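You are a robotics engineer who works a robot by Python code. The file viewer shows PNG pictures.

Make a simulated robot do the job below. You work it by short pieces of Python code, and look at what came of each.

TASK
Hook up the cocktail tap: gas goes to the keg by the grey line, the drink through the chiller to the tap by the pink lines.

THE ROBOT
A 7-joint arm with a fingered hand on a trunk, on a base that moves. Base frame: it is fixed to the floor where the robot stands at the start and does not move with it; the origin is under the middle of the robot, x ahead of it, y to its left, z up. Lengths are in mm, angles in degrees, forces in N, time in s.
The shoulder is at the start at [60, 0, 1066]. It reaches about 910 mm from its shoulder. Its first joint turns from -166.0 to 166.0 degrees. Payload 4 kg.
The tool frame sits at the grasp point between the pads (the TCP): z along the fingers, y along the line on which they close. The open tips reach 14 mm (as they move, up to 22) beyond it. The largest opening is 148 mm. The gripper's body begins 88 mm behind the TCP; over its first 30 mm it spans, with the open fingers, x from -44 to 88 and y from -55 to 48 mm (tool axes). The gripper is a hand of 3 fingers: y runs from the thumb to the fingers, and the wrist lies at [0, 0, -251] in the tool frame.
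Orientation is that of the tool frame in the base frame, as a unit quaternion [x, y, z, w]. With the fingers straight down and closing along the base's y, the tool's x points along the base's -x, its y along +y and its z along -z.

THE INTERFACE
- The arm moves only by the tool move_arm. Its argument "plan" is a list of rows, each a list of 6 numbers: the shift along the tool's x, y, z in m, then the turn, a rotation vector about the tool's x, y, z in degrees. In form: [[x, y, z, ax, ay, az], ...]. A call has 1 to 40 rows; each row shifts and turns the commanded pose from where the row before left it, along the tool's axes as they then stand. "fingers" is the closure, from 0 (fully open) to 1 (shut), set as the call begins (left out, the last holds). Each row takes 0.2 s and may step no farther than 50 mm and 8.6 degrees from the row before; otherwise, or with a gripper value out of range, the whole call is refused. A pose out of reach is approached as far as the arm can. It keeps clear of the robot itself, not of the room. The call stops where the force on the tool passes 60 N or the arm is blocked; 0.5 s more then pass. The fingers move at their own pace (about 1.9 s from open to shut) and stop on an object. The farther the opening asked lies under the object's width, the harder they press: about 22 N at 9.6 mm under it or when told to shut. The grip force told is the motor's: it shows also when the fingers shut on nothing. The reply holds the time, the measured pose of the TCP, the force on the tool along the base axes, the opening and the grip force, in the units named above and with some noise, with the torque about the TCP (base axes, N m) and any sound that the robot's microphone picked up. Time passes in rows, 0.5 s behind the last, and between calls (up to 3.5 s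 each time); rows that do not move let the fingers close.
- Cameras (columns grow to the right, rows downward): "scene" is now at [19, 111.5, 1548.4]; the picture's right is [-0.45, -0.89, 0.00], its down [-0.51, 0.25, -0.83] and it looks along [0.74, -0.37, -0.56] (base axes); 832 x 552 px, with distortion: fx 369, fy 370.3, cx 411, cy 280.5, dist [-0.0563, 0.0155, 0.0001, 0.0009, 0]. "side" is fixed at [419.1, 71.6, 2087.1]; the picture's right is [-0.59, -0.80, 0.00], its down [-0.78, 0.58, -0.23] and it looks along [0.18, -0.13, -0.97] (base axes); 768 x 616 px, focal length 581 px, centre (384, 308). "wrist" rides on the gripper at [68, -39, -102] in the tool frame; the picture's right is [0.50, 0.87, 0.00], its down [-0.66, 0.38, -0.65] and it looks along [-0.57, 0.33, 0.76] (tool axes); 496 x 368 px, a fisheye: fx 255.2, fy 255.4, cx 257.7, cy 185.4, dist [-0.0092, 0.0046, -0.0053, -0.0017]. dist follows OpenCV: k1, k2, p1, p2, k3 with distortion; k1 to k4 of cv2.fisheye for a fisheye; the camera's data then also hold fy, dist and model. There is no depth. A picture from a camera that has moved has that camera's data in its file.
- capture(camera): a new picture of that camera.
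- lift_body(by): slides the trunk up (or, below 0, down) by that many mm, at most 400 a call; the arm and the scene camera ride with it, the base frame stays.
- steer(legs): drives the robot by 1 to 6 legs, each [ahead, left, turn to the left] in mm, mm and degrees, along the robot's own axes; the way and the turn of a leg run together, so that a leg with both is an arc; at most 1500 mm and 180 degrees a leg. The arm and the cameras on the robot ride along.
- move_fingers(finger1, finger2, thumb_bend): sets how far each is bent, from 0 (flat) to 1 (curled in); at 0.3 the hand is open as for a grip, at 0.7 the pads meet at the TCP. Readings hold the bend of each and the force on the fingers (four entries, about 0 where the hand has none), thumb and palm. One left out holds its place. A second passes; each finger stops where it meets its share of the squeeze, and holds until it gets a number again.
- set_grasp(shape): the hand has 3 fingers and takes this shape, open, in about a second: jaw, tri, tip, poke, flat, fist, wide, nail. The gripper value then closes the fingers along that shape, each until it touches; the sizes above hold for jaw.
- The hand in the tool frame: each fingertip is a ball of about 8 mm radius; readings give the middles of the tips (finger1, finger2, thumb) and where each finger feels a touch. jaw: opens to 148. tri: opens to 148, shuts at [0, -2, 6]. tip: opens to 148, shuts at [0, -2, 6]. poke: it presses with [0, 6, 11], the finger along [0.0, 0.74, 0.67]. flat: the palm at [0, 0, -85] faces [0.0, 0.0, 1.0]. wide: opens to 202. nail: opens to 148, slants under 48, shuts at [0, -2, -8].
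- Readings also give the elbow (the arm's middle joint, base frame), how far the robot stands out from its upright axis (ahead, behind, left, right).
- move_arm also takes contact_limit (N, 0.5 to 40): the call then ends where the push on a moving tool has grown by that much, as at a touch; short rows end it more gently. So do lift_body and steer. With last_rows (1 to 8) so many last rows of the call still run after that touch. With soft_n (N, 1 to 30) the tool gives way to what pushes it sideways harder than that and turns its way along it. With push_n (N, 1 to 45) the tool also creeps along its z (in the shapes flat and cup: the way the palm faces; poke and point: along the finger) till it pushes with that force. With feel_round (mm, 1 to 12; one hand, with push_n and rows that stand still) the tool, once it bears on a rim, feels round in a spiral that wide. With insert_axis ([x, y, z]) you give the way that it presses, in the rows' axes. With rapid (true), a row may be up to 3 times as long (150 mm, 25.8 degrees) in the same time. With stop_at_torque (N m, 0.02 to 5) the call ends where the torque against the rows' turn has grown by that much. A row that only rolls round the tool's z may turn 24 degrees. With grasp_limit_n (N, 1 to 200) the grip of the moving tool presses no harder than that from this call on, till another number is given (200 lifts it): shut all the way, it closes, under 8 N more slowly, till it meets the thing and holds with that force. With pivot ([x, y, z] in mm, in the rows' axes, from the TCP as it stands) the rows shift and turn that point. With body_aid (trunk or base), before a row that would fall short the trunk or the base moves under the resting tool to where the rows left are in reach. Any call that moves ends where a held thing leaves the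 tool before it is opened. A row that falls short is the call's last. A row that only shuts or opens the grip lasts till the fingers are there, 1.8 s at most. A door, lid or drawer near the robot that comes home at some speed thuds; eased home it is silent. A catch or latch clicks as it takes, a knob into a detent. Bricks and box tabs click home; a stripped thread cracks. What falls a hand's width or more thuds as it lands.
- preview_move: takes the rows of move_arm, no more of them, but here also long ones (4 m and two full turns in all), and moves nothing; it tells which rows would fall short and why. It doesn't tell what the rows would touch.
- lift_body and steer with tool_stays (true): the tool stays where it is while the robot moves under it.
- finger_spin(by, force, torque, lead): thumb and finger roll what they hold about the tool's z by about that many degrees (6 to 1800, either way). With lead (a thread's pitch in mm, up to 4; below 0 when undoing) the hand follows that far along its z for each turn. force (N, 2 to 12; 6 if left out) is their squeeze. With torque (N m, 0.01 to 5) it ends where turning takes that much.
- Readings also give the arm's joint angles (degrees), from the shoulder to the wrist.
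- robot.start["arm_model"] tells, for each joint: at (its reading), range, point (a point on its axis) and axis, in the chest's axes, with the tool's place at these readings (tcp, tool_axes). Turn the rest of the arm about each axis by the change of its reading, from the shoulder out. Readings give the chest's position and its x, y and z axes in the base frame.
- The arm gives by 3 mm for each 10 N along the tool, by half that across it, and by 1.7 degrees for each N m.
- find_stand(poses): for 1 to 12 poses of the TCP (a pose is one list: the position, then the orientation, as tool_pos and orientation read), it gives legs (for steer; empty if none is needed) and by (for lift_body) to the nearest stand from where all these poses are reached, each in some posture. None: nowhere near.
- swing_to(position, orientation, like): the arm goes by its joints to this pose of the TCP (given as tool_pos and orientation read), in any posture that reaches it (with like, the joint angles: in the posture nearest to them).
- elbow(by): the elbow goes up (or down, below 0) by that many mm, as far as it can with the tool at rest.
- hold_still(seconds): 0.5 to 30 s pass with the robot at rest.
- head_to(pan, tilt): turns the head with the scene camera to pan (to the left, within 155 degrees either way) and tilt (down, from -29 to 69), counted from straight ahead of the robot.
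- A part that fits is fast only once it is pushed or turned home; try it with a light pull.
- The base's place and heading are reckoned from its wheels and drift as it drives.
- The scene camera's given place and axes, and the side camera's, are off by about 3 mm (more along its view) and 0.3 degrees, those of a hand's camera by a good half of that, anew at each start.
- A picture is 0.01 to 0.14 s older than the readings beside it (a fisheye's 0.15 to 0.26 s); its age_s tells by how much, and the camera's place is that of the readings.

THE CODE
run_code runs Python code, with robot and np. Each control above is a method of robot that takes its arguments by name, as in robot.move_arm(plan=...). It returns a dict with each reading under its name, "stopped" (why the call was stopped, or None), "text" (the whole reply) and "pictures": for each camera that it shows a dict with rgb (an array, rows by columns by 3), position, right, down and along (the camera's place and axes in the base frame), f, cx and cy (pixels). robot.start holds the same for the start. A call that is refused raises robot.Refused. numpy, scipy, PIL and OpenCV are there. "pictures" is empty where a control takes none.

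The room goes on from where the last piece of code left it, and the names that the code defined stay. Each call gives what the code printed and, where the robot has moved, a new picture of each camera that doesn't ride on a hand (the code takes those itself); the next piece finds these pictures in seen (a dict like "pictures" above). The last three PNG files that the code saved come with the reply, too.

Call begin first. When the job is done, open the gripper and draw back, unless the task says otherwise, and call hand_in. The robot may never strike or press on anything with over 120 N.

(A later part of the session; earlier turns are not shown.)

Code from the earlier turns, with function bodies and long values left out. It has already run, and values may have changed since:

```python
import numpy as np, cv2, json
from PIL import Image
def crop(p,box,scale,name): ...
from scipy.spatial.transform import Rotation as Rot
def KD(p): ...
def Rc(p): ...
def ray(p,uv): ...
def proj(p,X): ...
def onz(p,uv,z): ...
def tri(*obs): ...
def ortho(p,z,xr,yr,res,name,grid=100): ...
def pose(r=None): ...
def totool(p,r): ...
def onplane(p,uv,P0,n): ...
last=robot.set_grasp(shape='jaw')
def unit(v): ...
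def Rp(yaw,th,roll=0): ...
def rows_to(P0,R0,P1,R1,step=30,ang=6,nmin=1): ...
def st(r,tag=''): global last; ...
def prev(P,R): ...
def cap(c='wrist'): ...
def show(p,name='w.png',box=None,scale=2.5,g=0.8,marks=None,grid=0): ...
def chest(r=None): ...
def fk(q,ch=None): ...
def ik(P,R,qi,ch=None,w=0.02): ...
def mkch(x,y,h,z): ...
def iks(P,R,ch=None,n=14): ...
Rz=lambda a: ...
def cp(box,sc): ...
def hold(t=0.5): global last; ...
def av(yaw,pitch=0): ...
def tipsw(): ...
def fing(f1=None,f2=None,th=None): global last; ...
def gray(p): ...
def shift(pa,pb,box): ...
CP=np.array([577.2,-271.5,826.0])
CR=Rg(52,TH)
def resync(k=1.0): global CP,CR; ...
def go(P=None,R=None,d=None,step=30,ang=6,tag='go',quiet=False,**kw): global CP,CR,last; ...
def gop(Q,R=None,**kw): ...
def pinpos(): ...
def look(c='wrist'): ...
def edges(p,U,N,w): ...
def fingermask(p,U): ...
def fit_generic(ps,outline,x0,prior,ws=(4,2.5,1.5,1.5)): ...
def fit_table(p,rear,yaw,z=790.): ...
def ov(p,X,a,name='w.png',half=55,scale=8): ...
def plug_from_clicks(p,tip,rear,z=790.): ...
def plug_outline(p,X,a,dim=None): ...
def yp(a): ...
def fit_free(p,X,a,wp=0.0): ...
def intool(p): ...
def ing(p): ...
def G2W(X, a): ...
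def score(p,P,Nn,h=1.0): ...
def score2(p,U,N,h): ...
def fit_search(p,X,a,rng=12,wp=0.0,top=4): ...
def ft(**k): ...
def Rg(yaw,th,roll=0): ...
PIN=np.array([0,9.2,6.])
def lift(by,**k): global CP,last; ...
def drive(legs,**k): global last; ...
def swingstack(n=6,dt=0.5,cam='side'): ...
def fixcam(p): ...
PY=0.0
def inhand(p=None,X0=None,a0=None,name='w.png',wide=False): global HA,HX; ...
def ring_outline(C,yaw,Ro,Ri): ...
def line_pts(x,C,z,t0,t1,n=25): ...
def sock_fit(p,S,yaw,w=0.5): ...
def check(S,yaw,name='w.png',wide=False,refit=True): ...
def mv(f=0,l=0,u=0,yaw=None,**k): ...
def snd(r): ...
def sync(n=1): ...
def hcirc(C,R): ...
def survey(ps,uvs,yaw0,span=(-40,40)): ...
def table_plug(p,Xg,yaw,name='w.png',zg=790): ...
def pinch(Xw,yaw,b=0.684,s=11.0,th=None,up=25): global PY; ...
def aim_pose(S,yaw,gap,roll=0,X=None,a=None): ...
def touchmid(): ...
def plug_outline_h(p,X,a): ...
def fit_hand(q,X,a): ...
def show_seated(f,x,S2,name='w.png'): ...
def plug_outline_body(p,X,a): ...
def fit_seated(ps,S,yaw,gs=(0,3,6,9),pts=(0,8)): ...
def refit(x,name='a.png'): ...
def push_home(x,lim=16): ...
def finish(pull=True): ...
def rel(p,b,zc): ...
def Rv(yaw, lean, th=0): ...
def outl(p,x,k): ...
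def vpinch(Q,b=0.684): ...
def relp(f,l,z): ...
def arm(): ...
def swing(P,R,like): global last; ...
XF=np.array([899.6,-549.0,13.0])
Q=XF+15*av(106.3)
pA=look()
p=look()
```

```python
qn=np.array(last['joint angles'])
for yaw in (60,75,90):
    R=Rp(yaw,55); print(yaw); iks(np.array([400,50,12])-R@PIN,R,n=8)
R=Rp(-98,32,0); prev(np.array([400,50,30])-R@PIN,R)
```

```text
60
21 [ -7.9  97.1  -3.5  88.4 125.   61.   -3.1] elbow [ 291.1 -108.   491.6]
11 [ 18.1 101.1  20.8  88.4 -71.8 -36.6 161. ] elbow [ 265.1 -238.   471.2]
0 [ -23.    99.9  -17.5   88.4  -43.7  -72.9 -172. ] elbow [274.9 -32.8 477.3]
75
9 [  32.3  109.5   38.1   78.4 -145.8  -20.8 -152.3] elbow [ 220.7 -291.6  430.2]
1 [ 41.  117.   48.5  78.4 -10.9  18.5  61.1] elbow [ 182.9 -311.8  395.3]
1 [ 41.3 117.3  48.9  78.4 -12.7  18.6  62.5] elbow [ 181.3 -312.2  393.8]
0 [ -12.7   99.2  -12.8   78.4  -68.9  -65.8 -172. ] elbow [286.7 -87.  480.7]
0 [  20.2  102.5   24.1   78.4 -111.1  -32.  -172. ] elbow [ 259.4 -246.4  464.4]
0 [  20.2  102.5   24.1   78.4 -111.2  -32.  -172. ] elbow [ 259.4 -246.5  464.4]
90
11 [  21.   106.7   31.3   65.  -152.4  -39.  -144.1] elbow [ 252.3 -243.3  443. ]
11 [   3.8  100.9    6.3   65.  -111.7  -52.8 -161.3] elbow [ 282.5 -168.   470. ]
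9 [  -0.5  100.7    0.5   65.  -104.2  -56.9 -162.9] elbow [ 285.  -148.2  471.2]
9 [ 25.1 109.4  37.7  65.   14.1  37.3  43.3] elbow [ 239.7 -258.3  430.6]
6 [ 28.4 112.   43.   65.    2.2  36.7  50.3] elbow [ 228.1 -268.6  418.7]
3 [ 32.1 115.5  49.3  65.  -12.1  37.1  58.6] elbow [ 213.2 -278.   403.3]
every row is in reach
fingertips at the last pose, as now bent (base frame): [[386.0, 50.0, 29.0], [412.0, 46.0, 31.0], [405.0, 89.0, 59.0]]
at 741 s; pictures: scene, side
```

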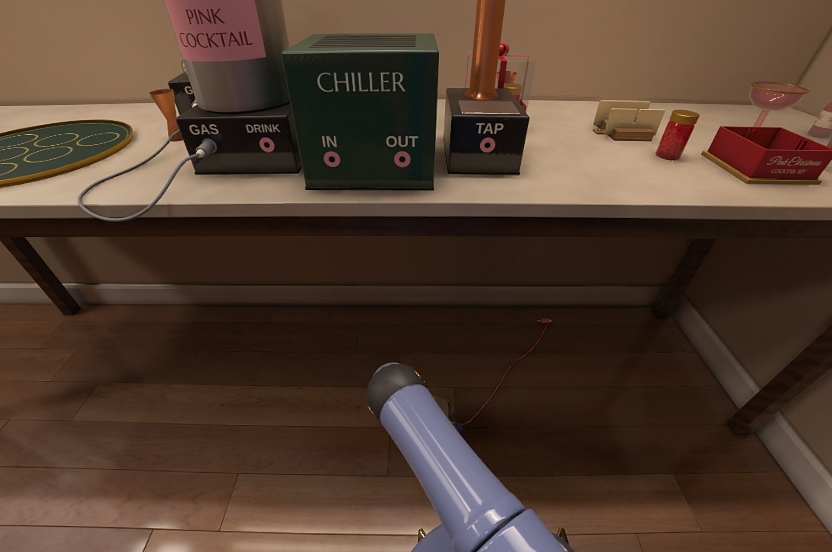

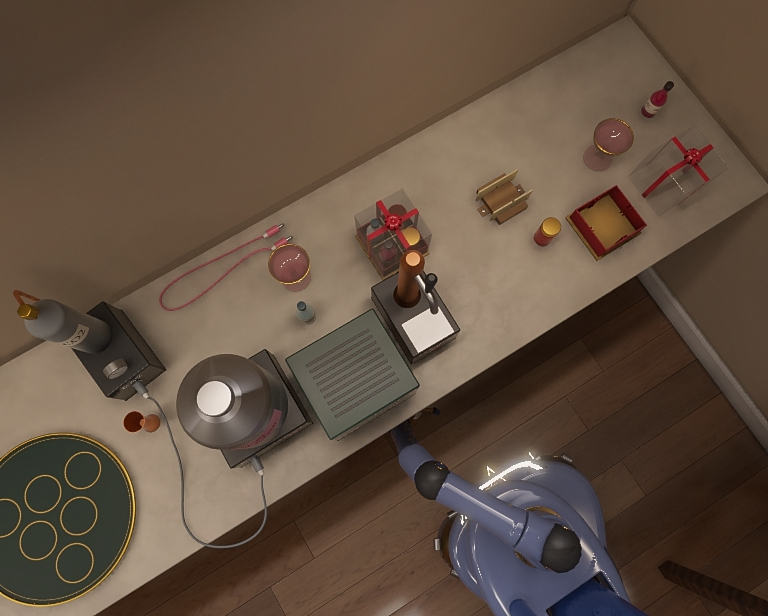

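```python
gop([410,50,30],Rp(-98,32,0),step=12,contact_limit=5); arm()
r=go(d=[0,0,-22],step=1.0,contact_limit=1.2); print(pinpos())
go(d=[0,0,0.8],quiet=True)
fing(0.645,0.645,None); fing(0.61,0.61,None)
go(d=[0,10,45],step=6)
p=look(); f=fixcam(p)
X2,a2,e2,sc=fit_search(f,np.array([407,36,12.]),av(78),rng=14,wp=0.05); print(X2,yp(a2),e2,sc)
show(f,'w.png',scale=2,g=0.6,marks=proj(f,plug_outline(f,X2,a2)[0]))
```

```text
go P [408.7, 43.9, 42.4] err [-0.7 -1.5  2.4] [-0.1  0.   0.2] F [0.3, 0.4, 0.2] ff [8.1, 8.3, 0.0, 0.0, 0.1, 0.1] stop None
q [-42.8  98.  -11.9  45.  -11.9  60.7 -37.1] elbow [226.5, 70.6, 488.7] wrist [428. 177. 255.] chest [-97.9, -118.3, 569.3] out [554.0, 352.0, 404.0, 292.0]
go P [409.4, 45.5, 24.1] err [0.  0.1 6.1] [-0.1  0.   0.2] F [-0.3, -0.1, 1.3] ff [8.7, 8.8, 0.0, 0.0, 0.1, 0.0] stop stopped in row 19: the force on the tool changed by as much as was asked; the commanded pose now lies on the row's line, as far along as the tool got
[410.   50.1  14.1]
fing [0.64, 0.64, 1.0] [[16.0, 9.8, 5.8], [-16.1, 8.5, 6.3], [-0.1, 28.1, -37.9]] ff [0.0, 0.1, 0.0, 0.1, 0.1, 0.0] grip 0.0 F [-0.1, 0.1, 0.2]
fing [0.61, 0.61, 1.0] [[21.8, 10.8, 6.3], [-20.5, 12.4, 6.9], [-0.1, 28.1, -37.9]] ff [0.0, 0.0, 0.0, 0.1, 0.1, 0.0] grip 0.1 F [-0.6, -0.6, -1.1]
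go P [410.0, 55.4, 71.4] err [ 0.6 -0.1  1.5] [ 0.1 -0.  -0. ] F [0.4, 0.7, 1.2] ff [0.0, 0.1, 0.0, 0.0, 0.1, 0.0] stop None
[416.5  37.    8.8] [102.5   7. ] 0.20145350820873656 0.9593316192131082
at 759 s; pictures: scene, side, w.png
```

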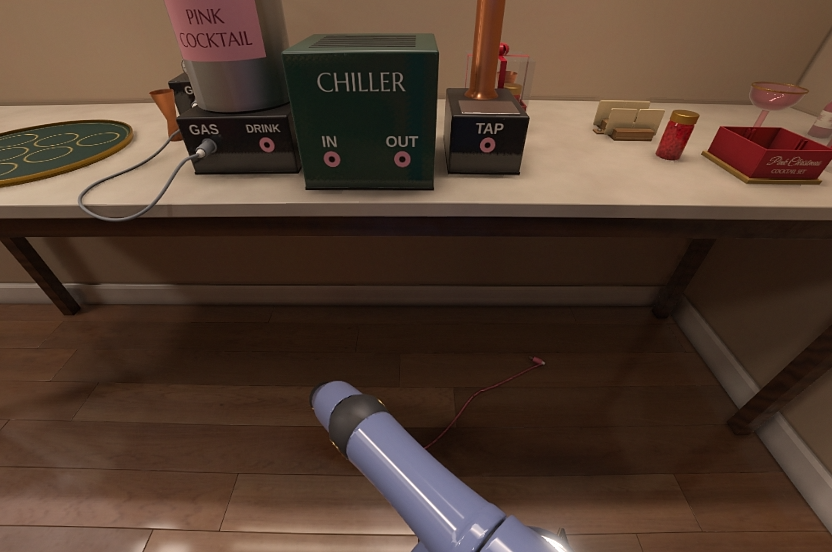

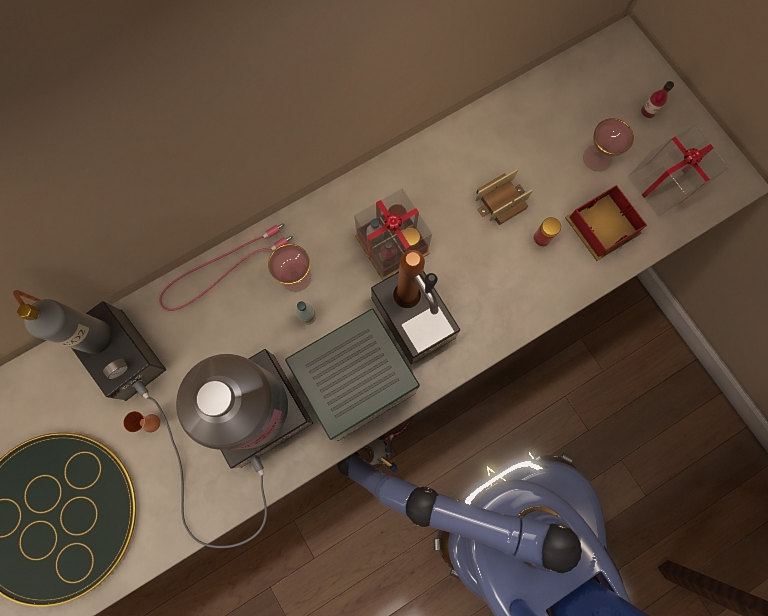

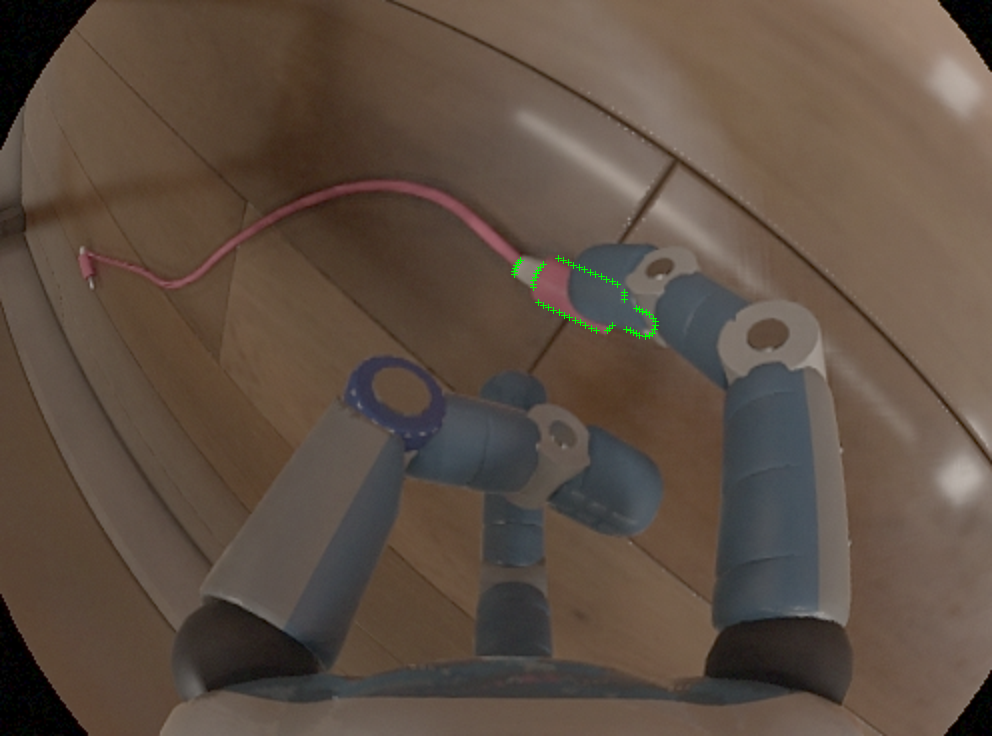

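```python
way=[([400,30,90],Rp(-98,15)),([380,-20,90],Rp(-150,15)),([380,-20,90],Rp(-205,15)),([390,0,90],Rp(-260,20)),([405,30,70],Rp(-260,45))]
q=np.array(last['joint angles']); P0,R0=CP.copy(),CR.copy(); rows=[]
for Q_,R_ in way:
    P_=np.array(Q_)-R_@PIN
    rows+=rows_to(P0,R0,P_,R_,100,20)
    for t in np.linspace(0,1,6)[1:]:
        Rt=R0@Rot.from_rotvec(t*Rot.from_matrix(R0.T@R_).as_rotvec()).as_matrix()
        q,e=ik(P0+t*(P_-P0),Rt,q)
    pts=fk(q)[2]; print(q.round(),round(e,1),pts[3].round(),pts[5].round())
    P0,R0=P_,R_
print(robot.preview_move(plan=rows)['text'])
```

```text
[-35.  75.  -6.  83. -11.  32. -44.] 0.0 [254.  39. 623.] [408.  87. 340.]
[-27.  74.  -8.  85.   8.  36. -19.] 0.0 [274.  -4. 626.] [430.   9. 340.]
[-21.  74.  -9.  87.  31.  36.  10.] 0.0 [284. -37. 630.] [432. -44. 340.]
[-12.  72.  -2.  94.  57.  26.  32.] 0.0 [291. -82. 640.] [404. -78. 334.]
[ 1. 87.  5. 75. 56. 48. 26.] 0.0 [ 299. -155.  553.] [ 435. -142.  258.]
every row is in reach
fingertips at the last pose, as now bent (base frame): [[426.0, 32.0, 69.0], [384.0, 25.0, 68.0], [412.0, -14.0, 88.0]]
at 759 s; pictures: scene, side
```

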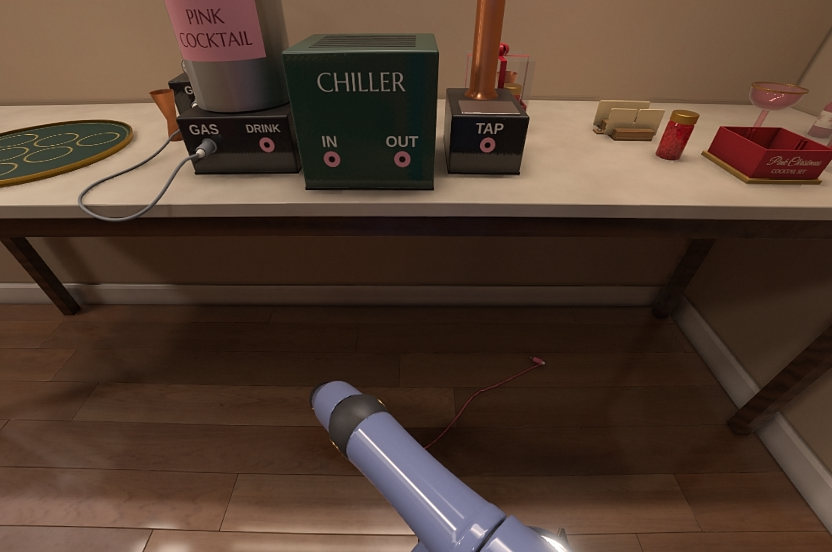

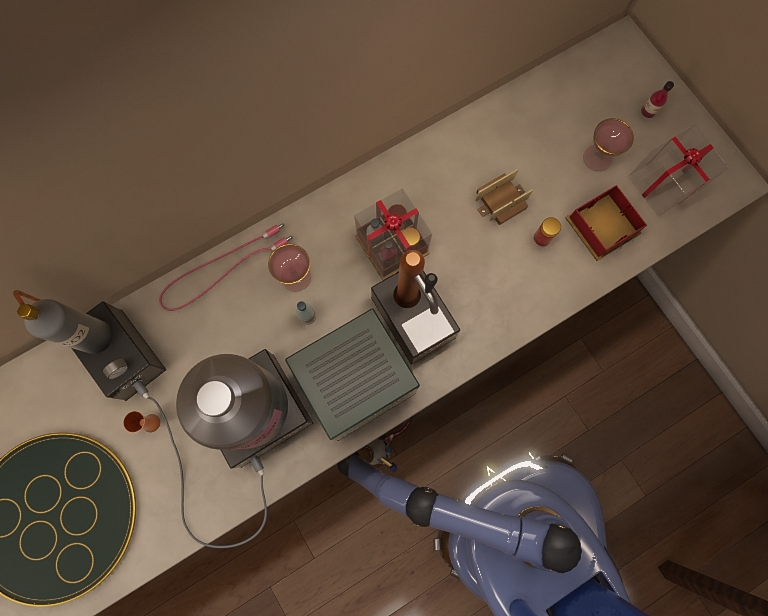

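```python
for Q_,R_ in way:
    r=gop(Q_,R_,step=20,ang=6,quiet=True)
    if r['stopped']: break
arm()
drive([[50,0,0]])
gop([412,25,45],Rp(101,55),step=12); arm()
p=look(); f=fixcam(p)
X2,a2,e2,sc=fit_search(f,np.array([416,37,11.]),av(102),rng=14,wp=0.05); print(X2,yp(a2),e2,sc)
ov(f,X2,a2,'a.png',half=70,scale=6)
```

```text
q [ 1.5 86.9  5.8 75.2 55.2 47.5 25.6] elbow [299.2, -156.2, 552.7] wrist [ 434. -142.  259.] chest [-99.1, -118.2, 571.4] out [595.0, 352.0, 329.0, 292.0]
base [-48.7, -123.1, -4.8] tool [454.6, 28.9, 81.2] stop None ff [0.0, 0.0, 0.0, 0.0, 0.0, 0.0]
go P [411.6, 24.0, 57.8] err [-0.3 -1.4  1.8] [-0.  -0.4 -0.1] F [-0.2, 0.7, 0.7] ff [0.0, 0.0, 0.0, 0.1, 0.0, 0.1] stop None
q [ 7.7 95.1  8.2 72.1 54.2 54.1 18.2] elbow [334.5, -198.6, 508.5] wrist [ 451. -178.  202.] chest [-48.6, -123.8, 572.2] out [559.0, 336.0, 329.0, 293.0]
[419.7  52.3 -19.7] [110.5  15.9] 0.11606229259047682 0.8622715315238219
at 772 s; pictures: scene, side, a.png
```

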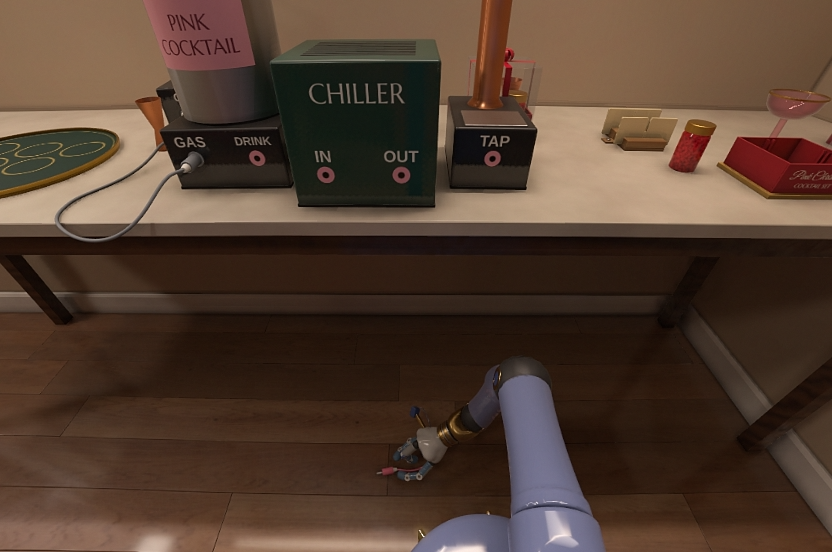

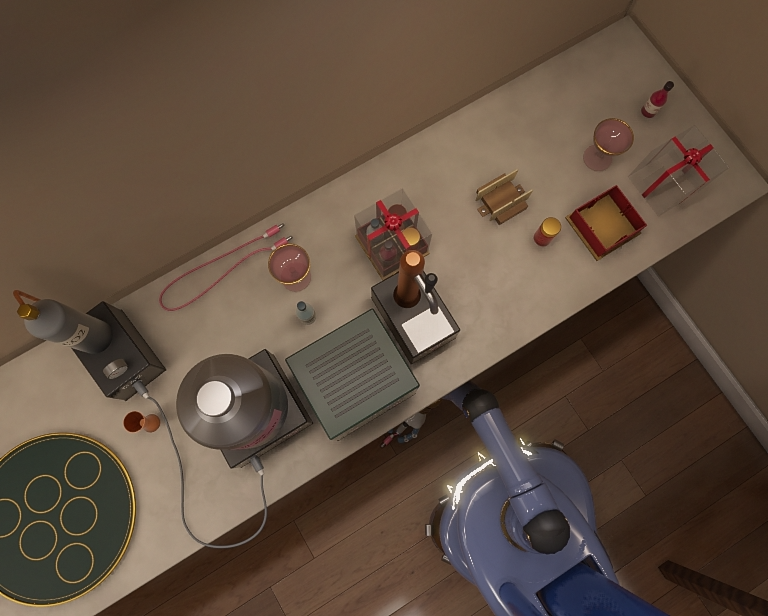

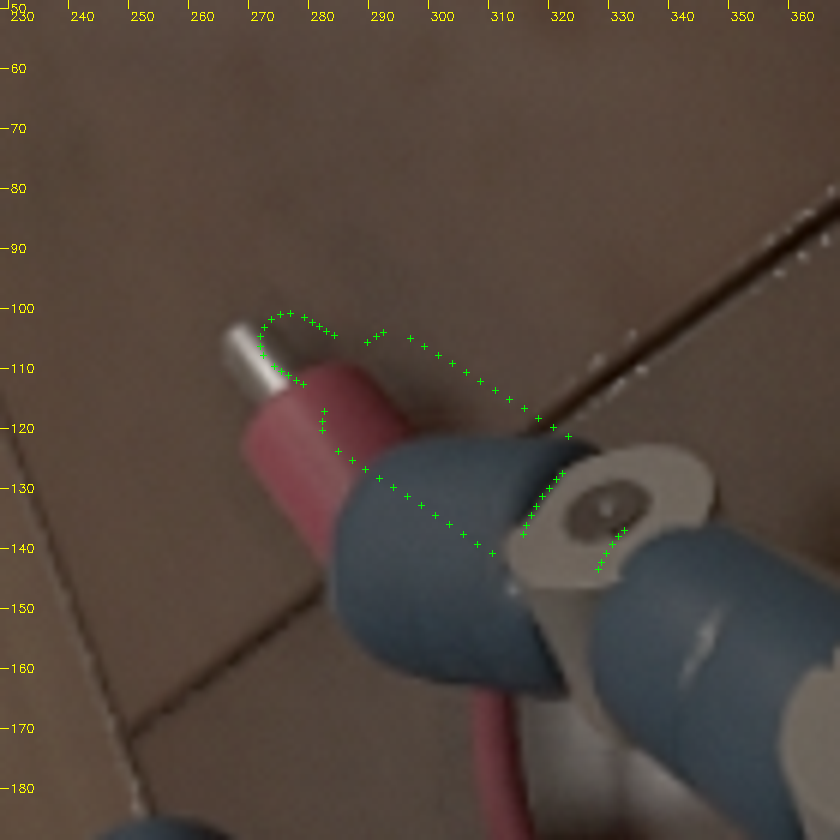

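```python
gop([428,20,35],Rp(101,55),step=8)
p=look(); f=fixcam(p)
X2,a2,e2,sc=fit_search(f,np.array([409,40,11.]),av(100),rng=14,wp=0.05); print(X2,yp(a2),e2,sc)
ov(f,X2,a2,'a.png',half=70,scale=6)
```

```text
go P [427.2, 19.8, 46.3] err [-0.7 -0.6  0.3] [-0.1  0.3  0.1] F [0.0, -0.2, 0.1] ff [0.0, 0.1, 0.0, 0.1, 0.1, 0.0] stop None
[416.8  37.1   9.6] [97.9  0.3] 0.0754463014955674 1.2590944814666631
at 773 s; pictures: scene, side, a.png
```

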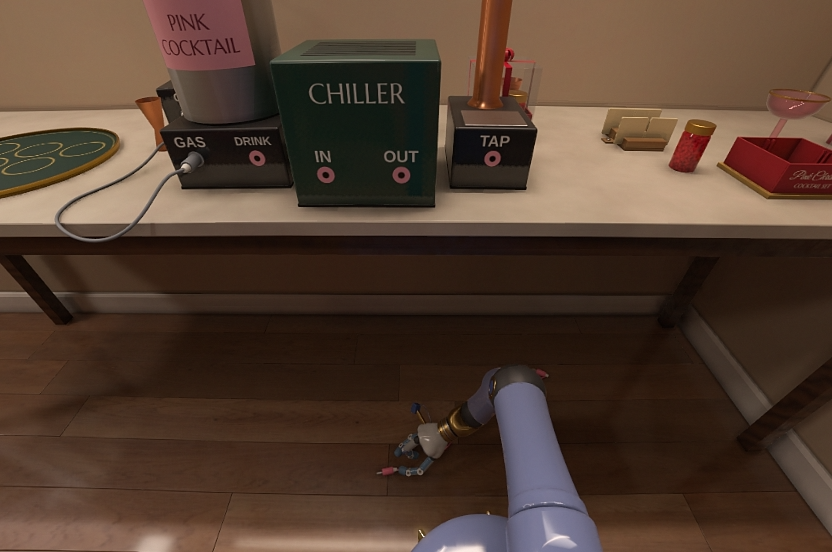

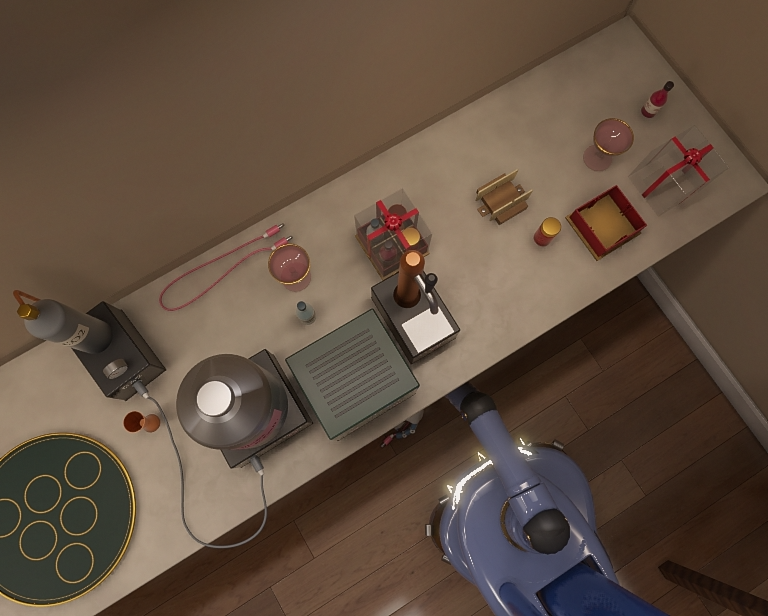

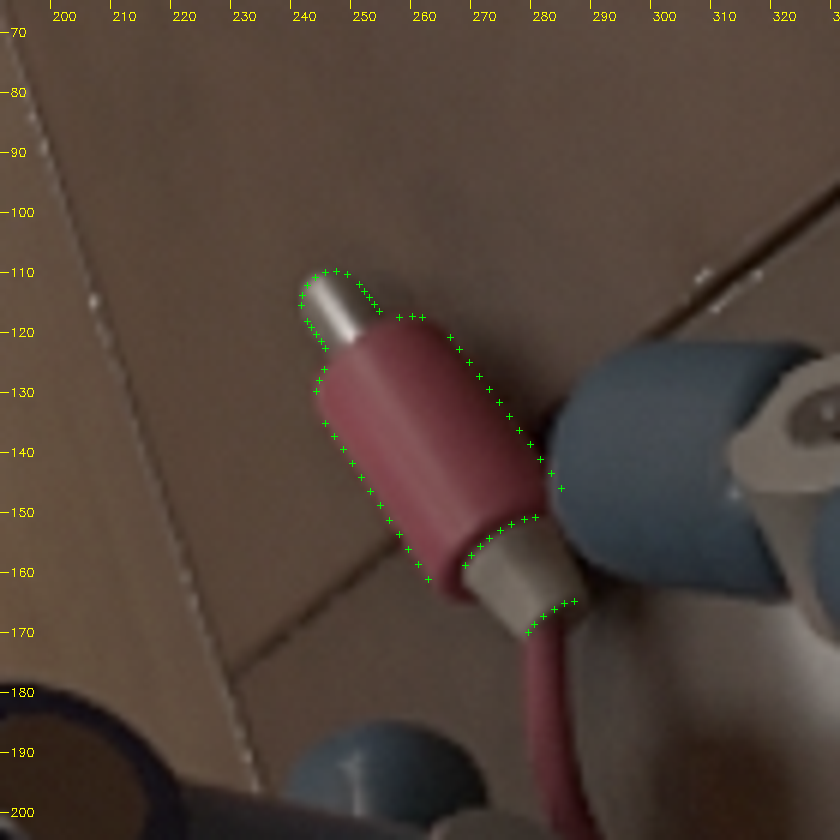

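```python
XF,YF=X2.copy(),yp(a2)[0]
sc0=seen['scene']
show(sc0,'a.png',box=(230,120,560,230),scale=4,grid=20)
ortho(seen['side'],781,(350,1060),(-700,560),1.2,'b.png')
for nm,u in [('drink',(257.5,158)),('in',(325.5,175)),('out',(401.5,175)),('tap',(492.5,158))]: print(nm,onz(sc0,u,832))
for nm,u in [('keg br',(293,187)),('ch bl',(298,206)),('ch br',(435,206)),('tap bl',(449,188)),('tap br',(527,189)),('edge',(300,223)),('edge',(600,225))]: print(nm,onz(sc0,u,781))
```

```text
drink [550.4 211.8 832. ]
in [476.6 101.4 832. ]
out [466.5  -2.9 832. ]
tap [ 516.2 -143.4  832. ]
keg br [552.1 168.1 781. ]
ch bl [487.2 150.3 781. ]
ch br [468.6 -51.7 781. ]
tap bl [525.1 -81.9 781. ]
tap br [ 512.3 -206.   781. ]
edge [438.  140.1 781. ]
edge [ 398.5 -272.1  781. ]
at 773 s; pictures: a.png, b.png
```

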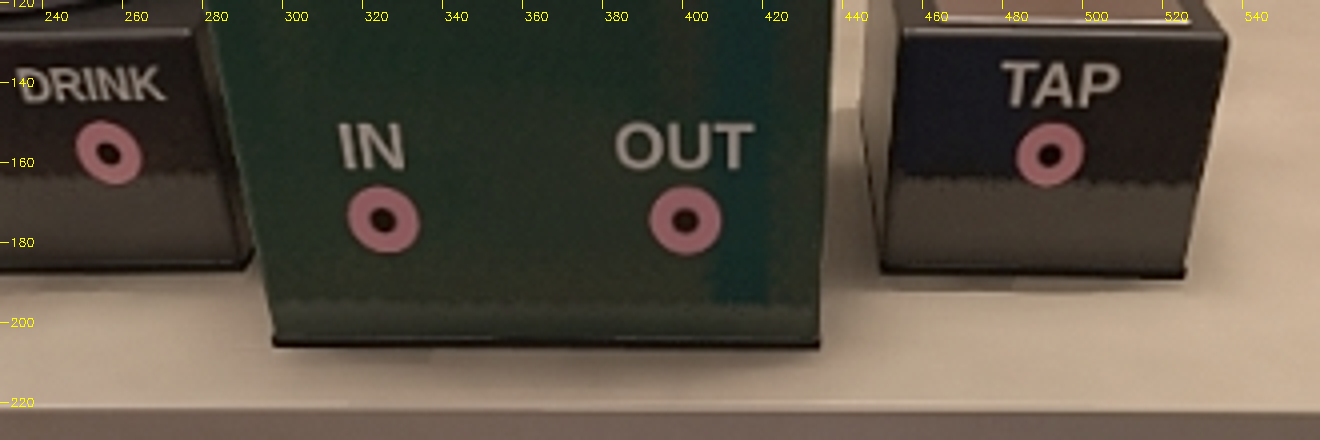

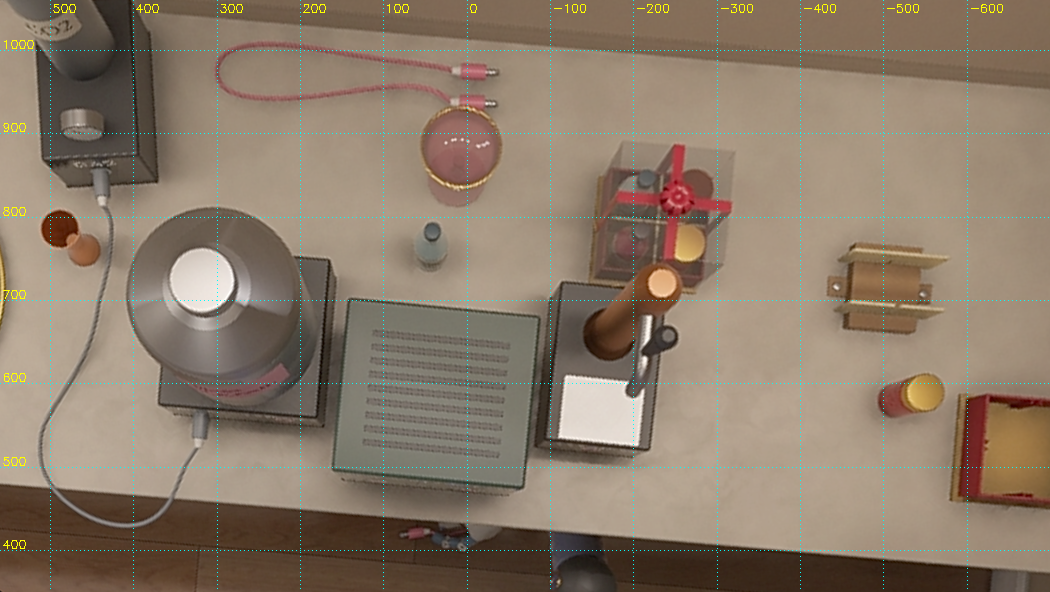

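```python
def pinch2(Xw,yaw,s=10.0,th=55,up=22,press=1.5):
    global PY
    Q=Xw+s*av(yaw)
    gop(Q+[0,0,up],Rg(yaw,th),step=6,quiet=True)
    gop(Q+[0,0,8],step=3,quiet=True,contact_limit=3)
    fing(0.632,0.632,None)
    r=go(d=[0,0,-14],step=0.8,contact_limit=press); print(last.get('touch'),pinpos())
    fing(0.66,0.66,None); print(last.get('touch'))
    go(d=[0,0,15],step=3)
    fing(0.672,0.672,None); fing(0.684,0.684,None); print(last.get('touch'))
    t=np.array(last['fingertips']); PY=-(t[0,0]+t[1,0])/2; print('tip distance',np.linalg.norm(t[0]-t[1]))
    inhand(X0=np.array([-s,PY,-2.]),a0=av(0),wide=True)
pinch2(XF,YF)
```

```text
fing [0.63, 0.63, 1.0] [[17.9, 10.6, 6.2], [-17.8, 10.2, 6.3], [-0.1, 28.1, -37.9]] ff [0.0, 0.0, 0.1, 0.0, 0.1, 0.0] grip 0.1 F [0.3, -0.5, 0.0]
go P [414.6, 45.7, 20.0] err [-0.7 -1.7  5.4] [-0.1  0.2  0.3] F [1.7, 0.3, 2.4] ff [1.8, 1.1, 0.0, 0.0, 0.0, 0.0] stop stopped in row 14: the force on the tool changed by as much as was asked; the commanded pose now lies on the row's line, as far along as the tool got
[[20.6, 17.5, 11.1], [-19.6, 18.3, 11.1], None] [414.6  45.3   9. ]
fing [0.64, 0.66, 0.99] [[17.2, 10.1, 5.8], [-12.7, 10.7, 6.2], [-0.1, 28.1, -37.9]] ff [5.0, 6.3, 0.0, 0.0, 0.1, 0.1] grip 5.7 F [-1.5, 1.6, 2.1]
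[[10.7, 10.6, 7.0], [-9.2, 10.9, 8.2], None]
go P [414.8, 45.9, 35.8] err [0.2 0.2 0.8] [ 0.  -0.1 -0.1] F [0.1, -0.2, 0.4] ff [4.4, 4.5, 0.1, 0.0, 0.0, 0.0] stop None
fing [0.64, 0.65, 1.0] [[18.2, 8.0, 6.9], [-11.8, 13.3, 6.1], [-0.1, 28.1, -37.9]] ff [3.5, 3.5, 0.0, 0.1, 0.1, 0.1] grip 4.0 F [-0.3, -0.3, 0.6]
fing [0.64, 0.64, 1.0] [[15.5, 6.6, 9.8], [-13.7, 14.0, 6.3], [-0.4, 27.4, -40.3]] ff [4.4, 4.5, 0.0, 0.1, 0.1, 0.1] grip 4.5 F [0.3, -0.4, -0.2]
[[10.4, 8.5, 8.2], [-8.5, 11.7, 6.9], None]
tip distance 30.325731648222437
t 788.1 in hand: rear [-11.7  -2.4  -6.5] yaw,pitch [ 6.3 20.8] tip [28.2  2.   8.7] res 0.052 score 0.74 ff [4.5, 4.5]
at 788 s; pictures: scene, side, w.png
```

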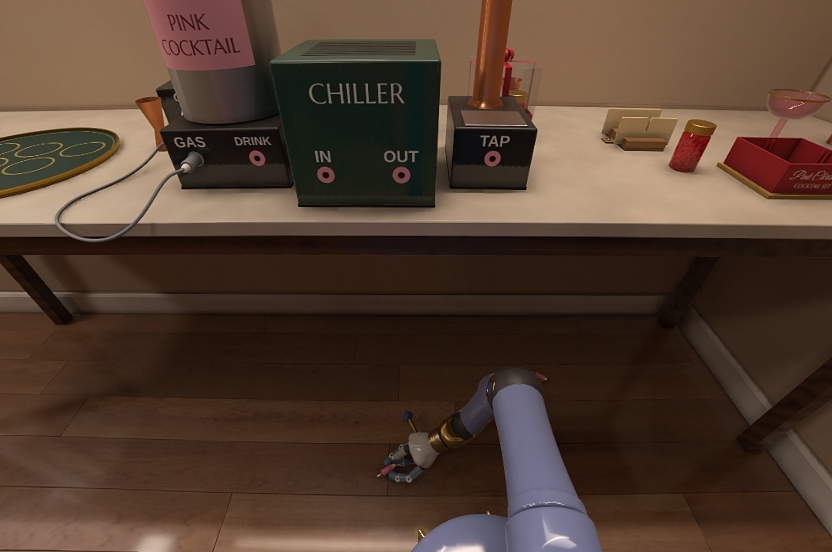

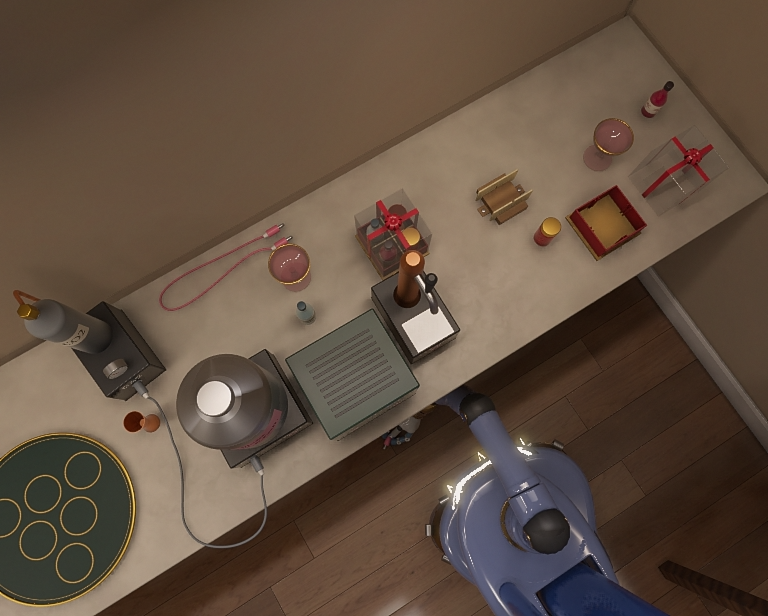

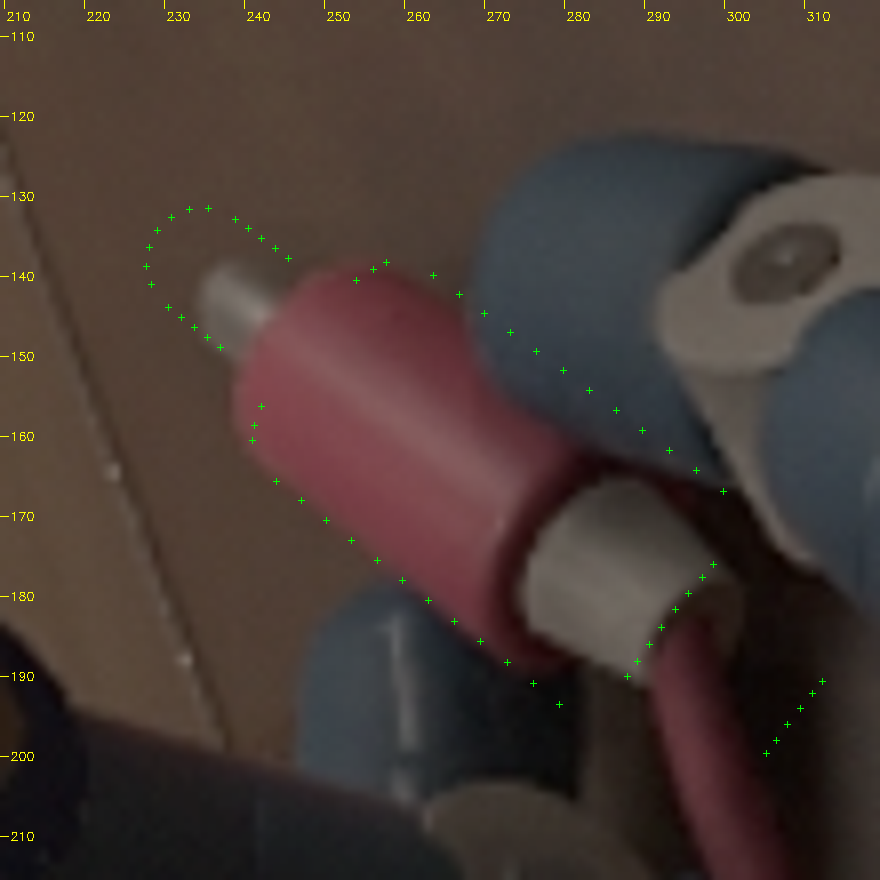

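```python
r=go(d=[0,0,-15],step=1.0,contact_limit=1.0); print(pinpos())
go(d=[0,0,0.8],quiet=True)
fing(0.645,0.645,None); fing(0.61,0.61,None)
go(d=[0,0,22],step=5,quiet=True)
gop([428,20,35],Rp(101,55),step=8)
p=look(); f=fixcam(p)
X2,a2,e2,sc=fit_search(f,np.array([417,37,10.]),av(104),rng=14,wp=0.05); print(X2,yp(a2),e2,sc)
ov(f,X2,a2,'a.png',half=70,scale=6)
```

```text
go P [414.7, 45.8, 22.2] err [0.1 0.1 2.2] [-0.  0.  0.] F [-0.3, 0.6, 0.1] ff [4.9, 4.8, 0.1, 0.0, 0.1, 0.0] stop stopped in row 15: the force on the tool changed by as much as was asked; the commanded pose now lies on the row's line, as far along as the tool got
[414.7  45.4  11.2]
fing [0.64, 0.64, 1.0] [[17.1, 8.0, 5.9], [-17.1, 8.4, 5.2], [-0.2, 28.5, -37.4]] ff [0.0, 0.0, 0.1, 0.0, 0.0, 0.1] grip 0.0 F [0.2, -0.8, -0.7]
fing [0.61, 0.61, 1.0] [[21.1, 12.3, 5.3], [-21.6, 12.5, 5.4], [-0.2, 28.5, -37.4]] ff [0.0, 0.0, 0.0, 0.0, 0.0, 0.0] grip 0.0 F [0.8, -0.1, 0.4]
go P [427.3, 20.4, 47.7] err [-0.6  0.   1.7] [-0.1 -0.1 -0.1] F [0.2, 0.1, -0.2] ff [0.0, 0.0, 0.1, 0.0, 0.1, 0.0] stop None
[416.2  38.7   8.8] [106.6   1. ] 0.040051506104660635 1.2468424573893107
at 798 s; pictures: scene, side, a.png
```

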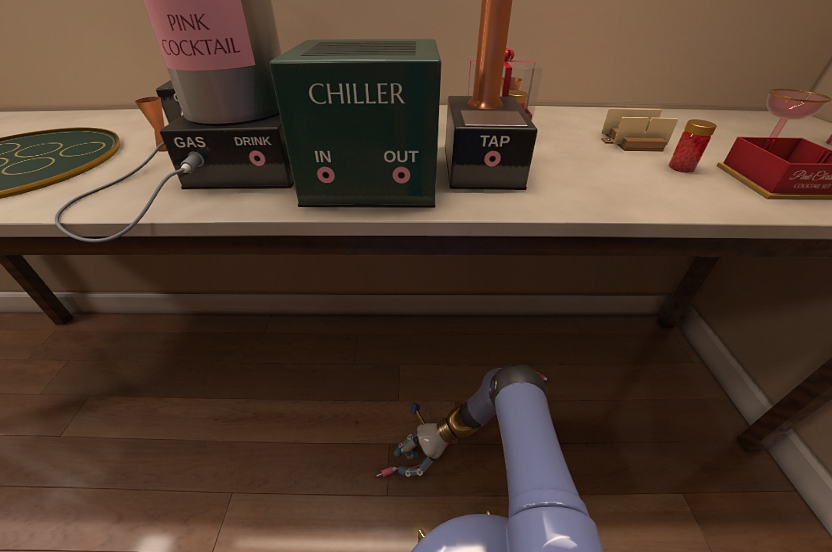

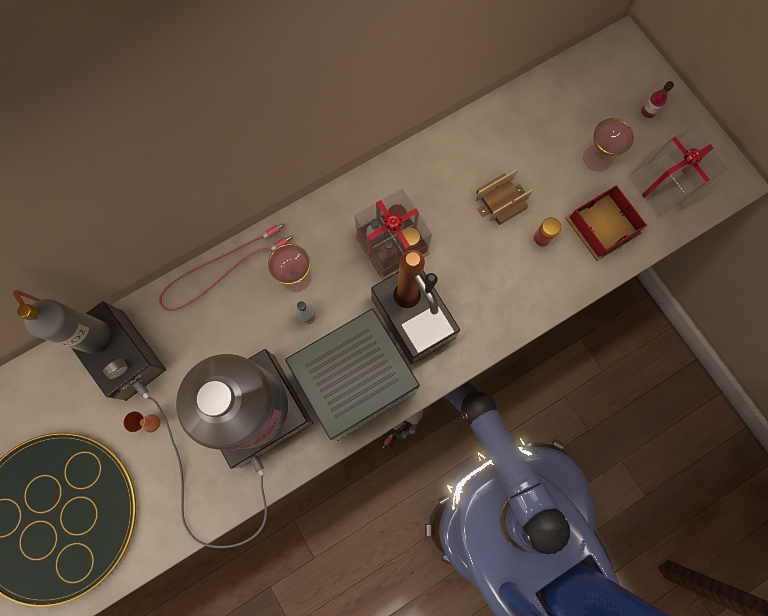

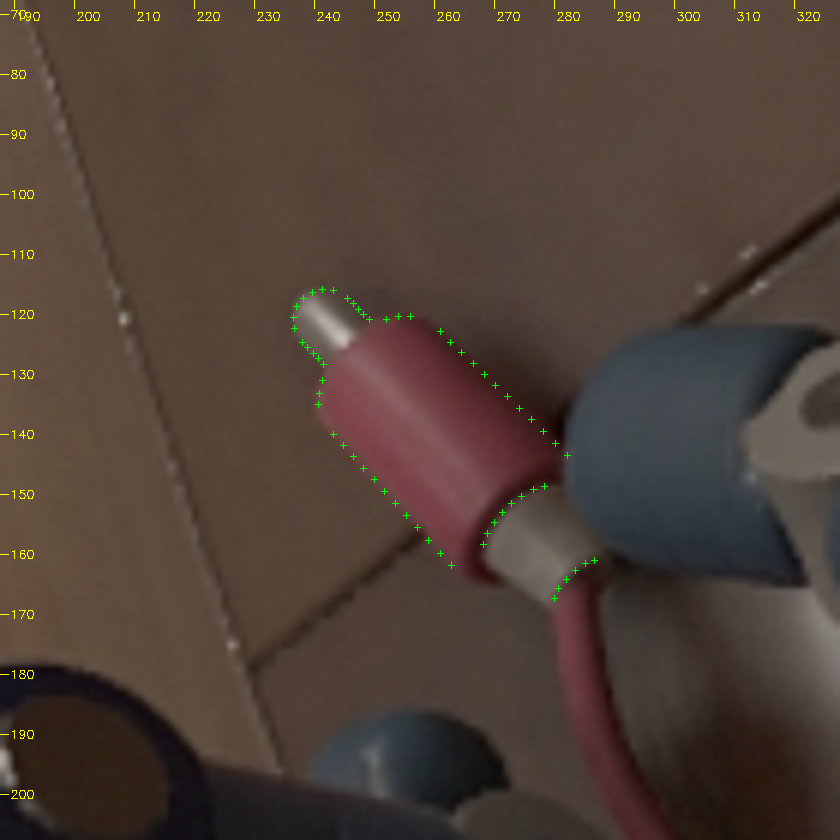

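```python
def pinch3(Xw,yaw,s=13.0,th=55,up=22,side=0.0,bs=(0.66,0.684)):
    global PY
    Q=Xw+s*av(yaw)+side*av(yaw+90)
    gop(Q+[0,0,up],Rg(yaw,th),step=6,quiet=True)
    gop(Q+[0,0,8],step=3,quiet=True,contact_limit=3)
    fing(0.632,0.632,None)
    r=go(d=[0,0,-14],step=0.8,contact_limit=1.2); print(last.get('touch'),pinpos())
    for i in range(4):
        hold()
        if max(last['finger forces'][:2])<0.5: break
        go(d=[0,0,0.4],quiet=True)
    print(pinpos())
    for b in bs: fing(b,b,None); print(last.get('touch'))
    go(d=[0,0,14],step=3)
    t=np.array(last['fingertips']); PY=-(t[0,0]+t[1,0])/2; print('tips',t[:2].tolist(),'tip distance',np.linalg.norm(t[0]-t[1]))
    inhand(X0=np.array([-s,PY,-2.]),a0=av(0),wide=True)
XF,YF=X2.copy(),yp(a2)[0]
pinch3(XF,YF,side=-0.7)
```

```text
fing [0.63, 0.63, 0.99] [[17.5, 11.0, 6.0], [-18.1, 9.9, 6.0], [-0.2, 28.5, -37.4]] ff [0.0, 0.1, 0.0, 0.0, 0.0, 0.0] grip 0.0 F [0.8, 0.6, -0.3]
go P [413.3, 51.9, 20.2] err [0.3 0.2 6.4] [ 0.  -0.1 -0.5] F [0.7, -0.7, 2.7] ff [1.5, 0.7, 0.0, 0.0, 0.0, 0.0] stop stopped in row 13: the force on the tool changed by as much as was asked; the commanded pose now lies on the row's line, as far along as the tool got
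[[20.9, 16.9, 10.6], [-21.3, 17.8, 11.5], None] [413.4  51.6   9.2]
[413.4  51.6  10. ]
fing [0.65, 0.65, 1.0] [[13.7, 9.5, 5.8], [-15.3, 7.9, 7.6], [-0.2, 28.5, -37.4]] ff [5.8, 5.8, 0.0, 0.0, 0.1, 0.1] grip 5.9 F [0.9, -0.5, 0.2]
[[8.8, 7.7, 5.8], [-8.4, 8.9, 6.0], None]
fing [0.66, 0.64, 1.0] [[12.6, 5.6, 7.8], [-16.1, 8.2, 7.4], [-0.2, 28.5, -37.4]] ff [7.7, 8.3, 0.0, 0.0, 0.0, 0.0] grip 7.7 F [0.1, -0.8, 1.2]
[[7.3, 6.6, 9.1], [-10.0, 8.0, 8.9], None]
go P [412.3, 53.0, 35.0] err [-1.   1.1  0. ] [-0.  -0.1 -0.1] F [0.5, 0.2, -0.4] ff [7.7, 8.1, 0.0, 0.1, 0.0, 0.0] stop None
tips [[12.7, 6.0, 9.1], [-14.3, 9.0, 7.3]] tip distance 27.225723130892227
t 813.5 in hand: rear [-11.1  -0.3  -0.7] yaw,pitch [ 5.9 -0.5] tip [31.7  4.1 -1.1] res 0.158 score 1.11 ff [7.8, 7.9]
at 814 s; pictures: scene, side, w.png
```

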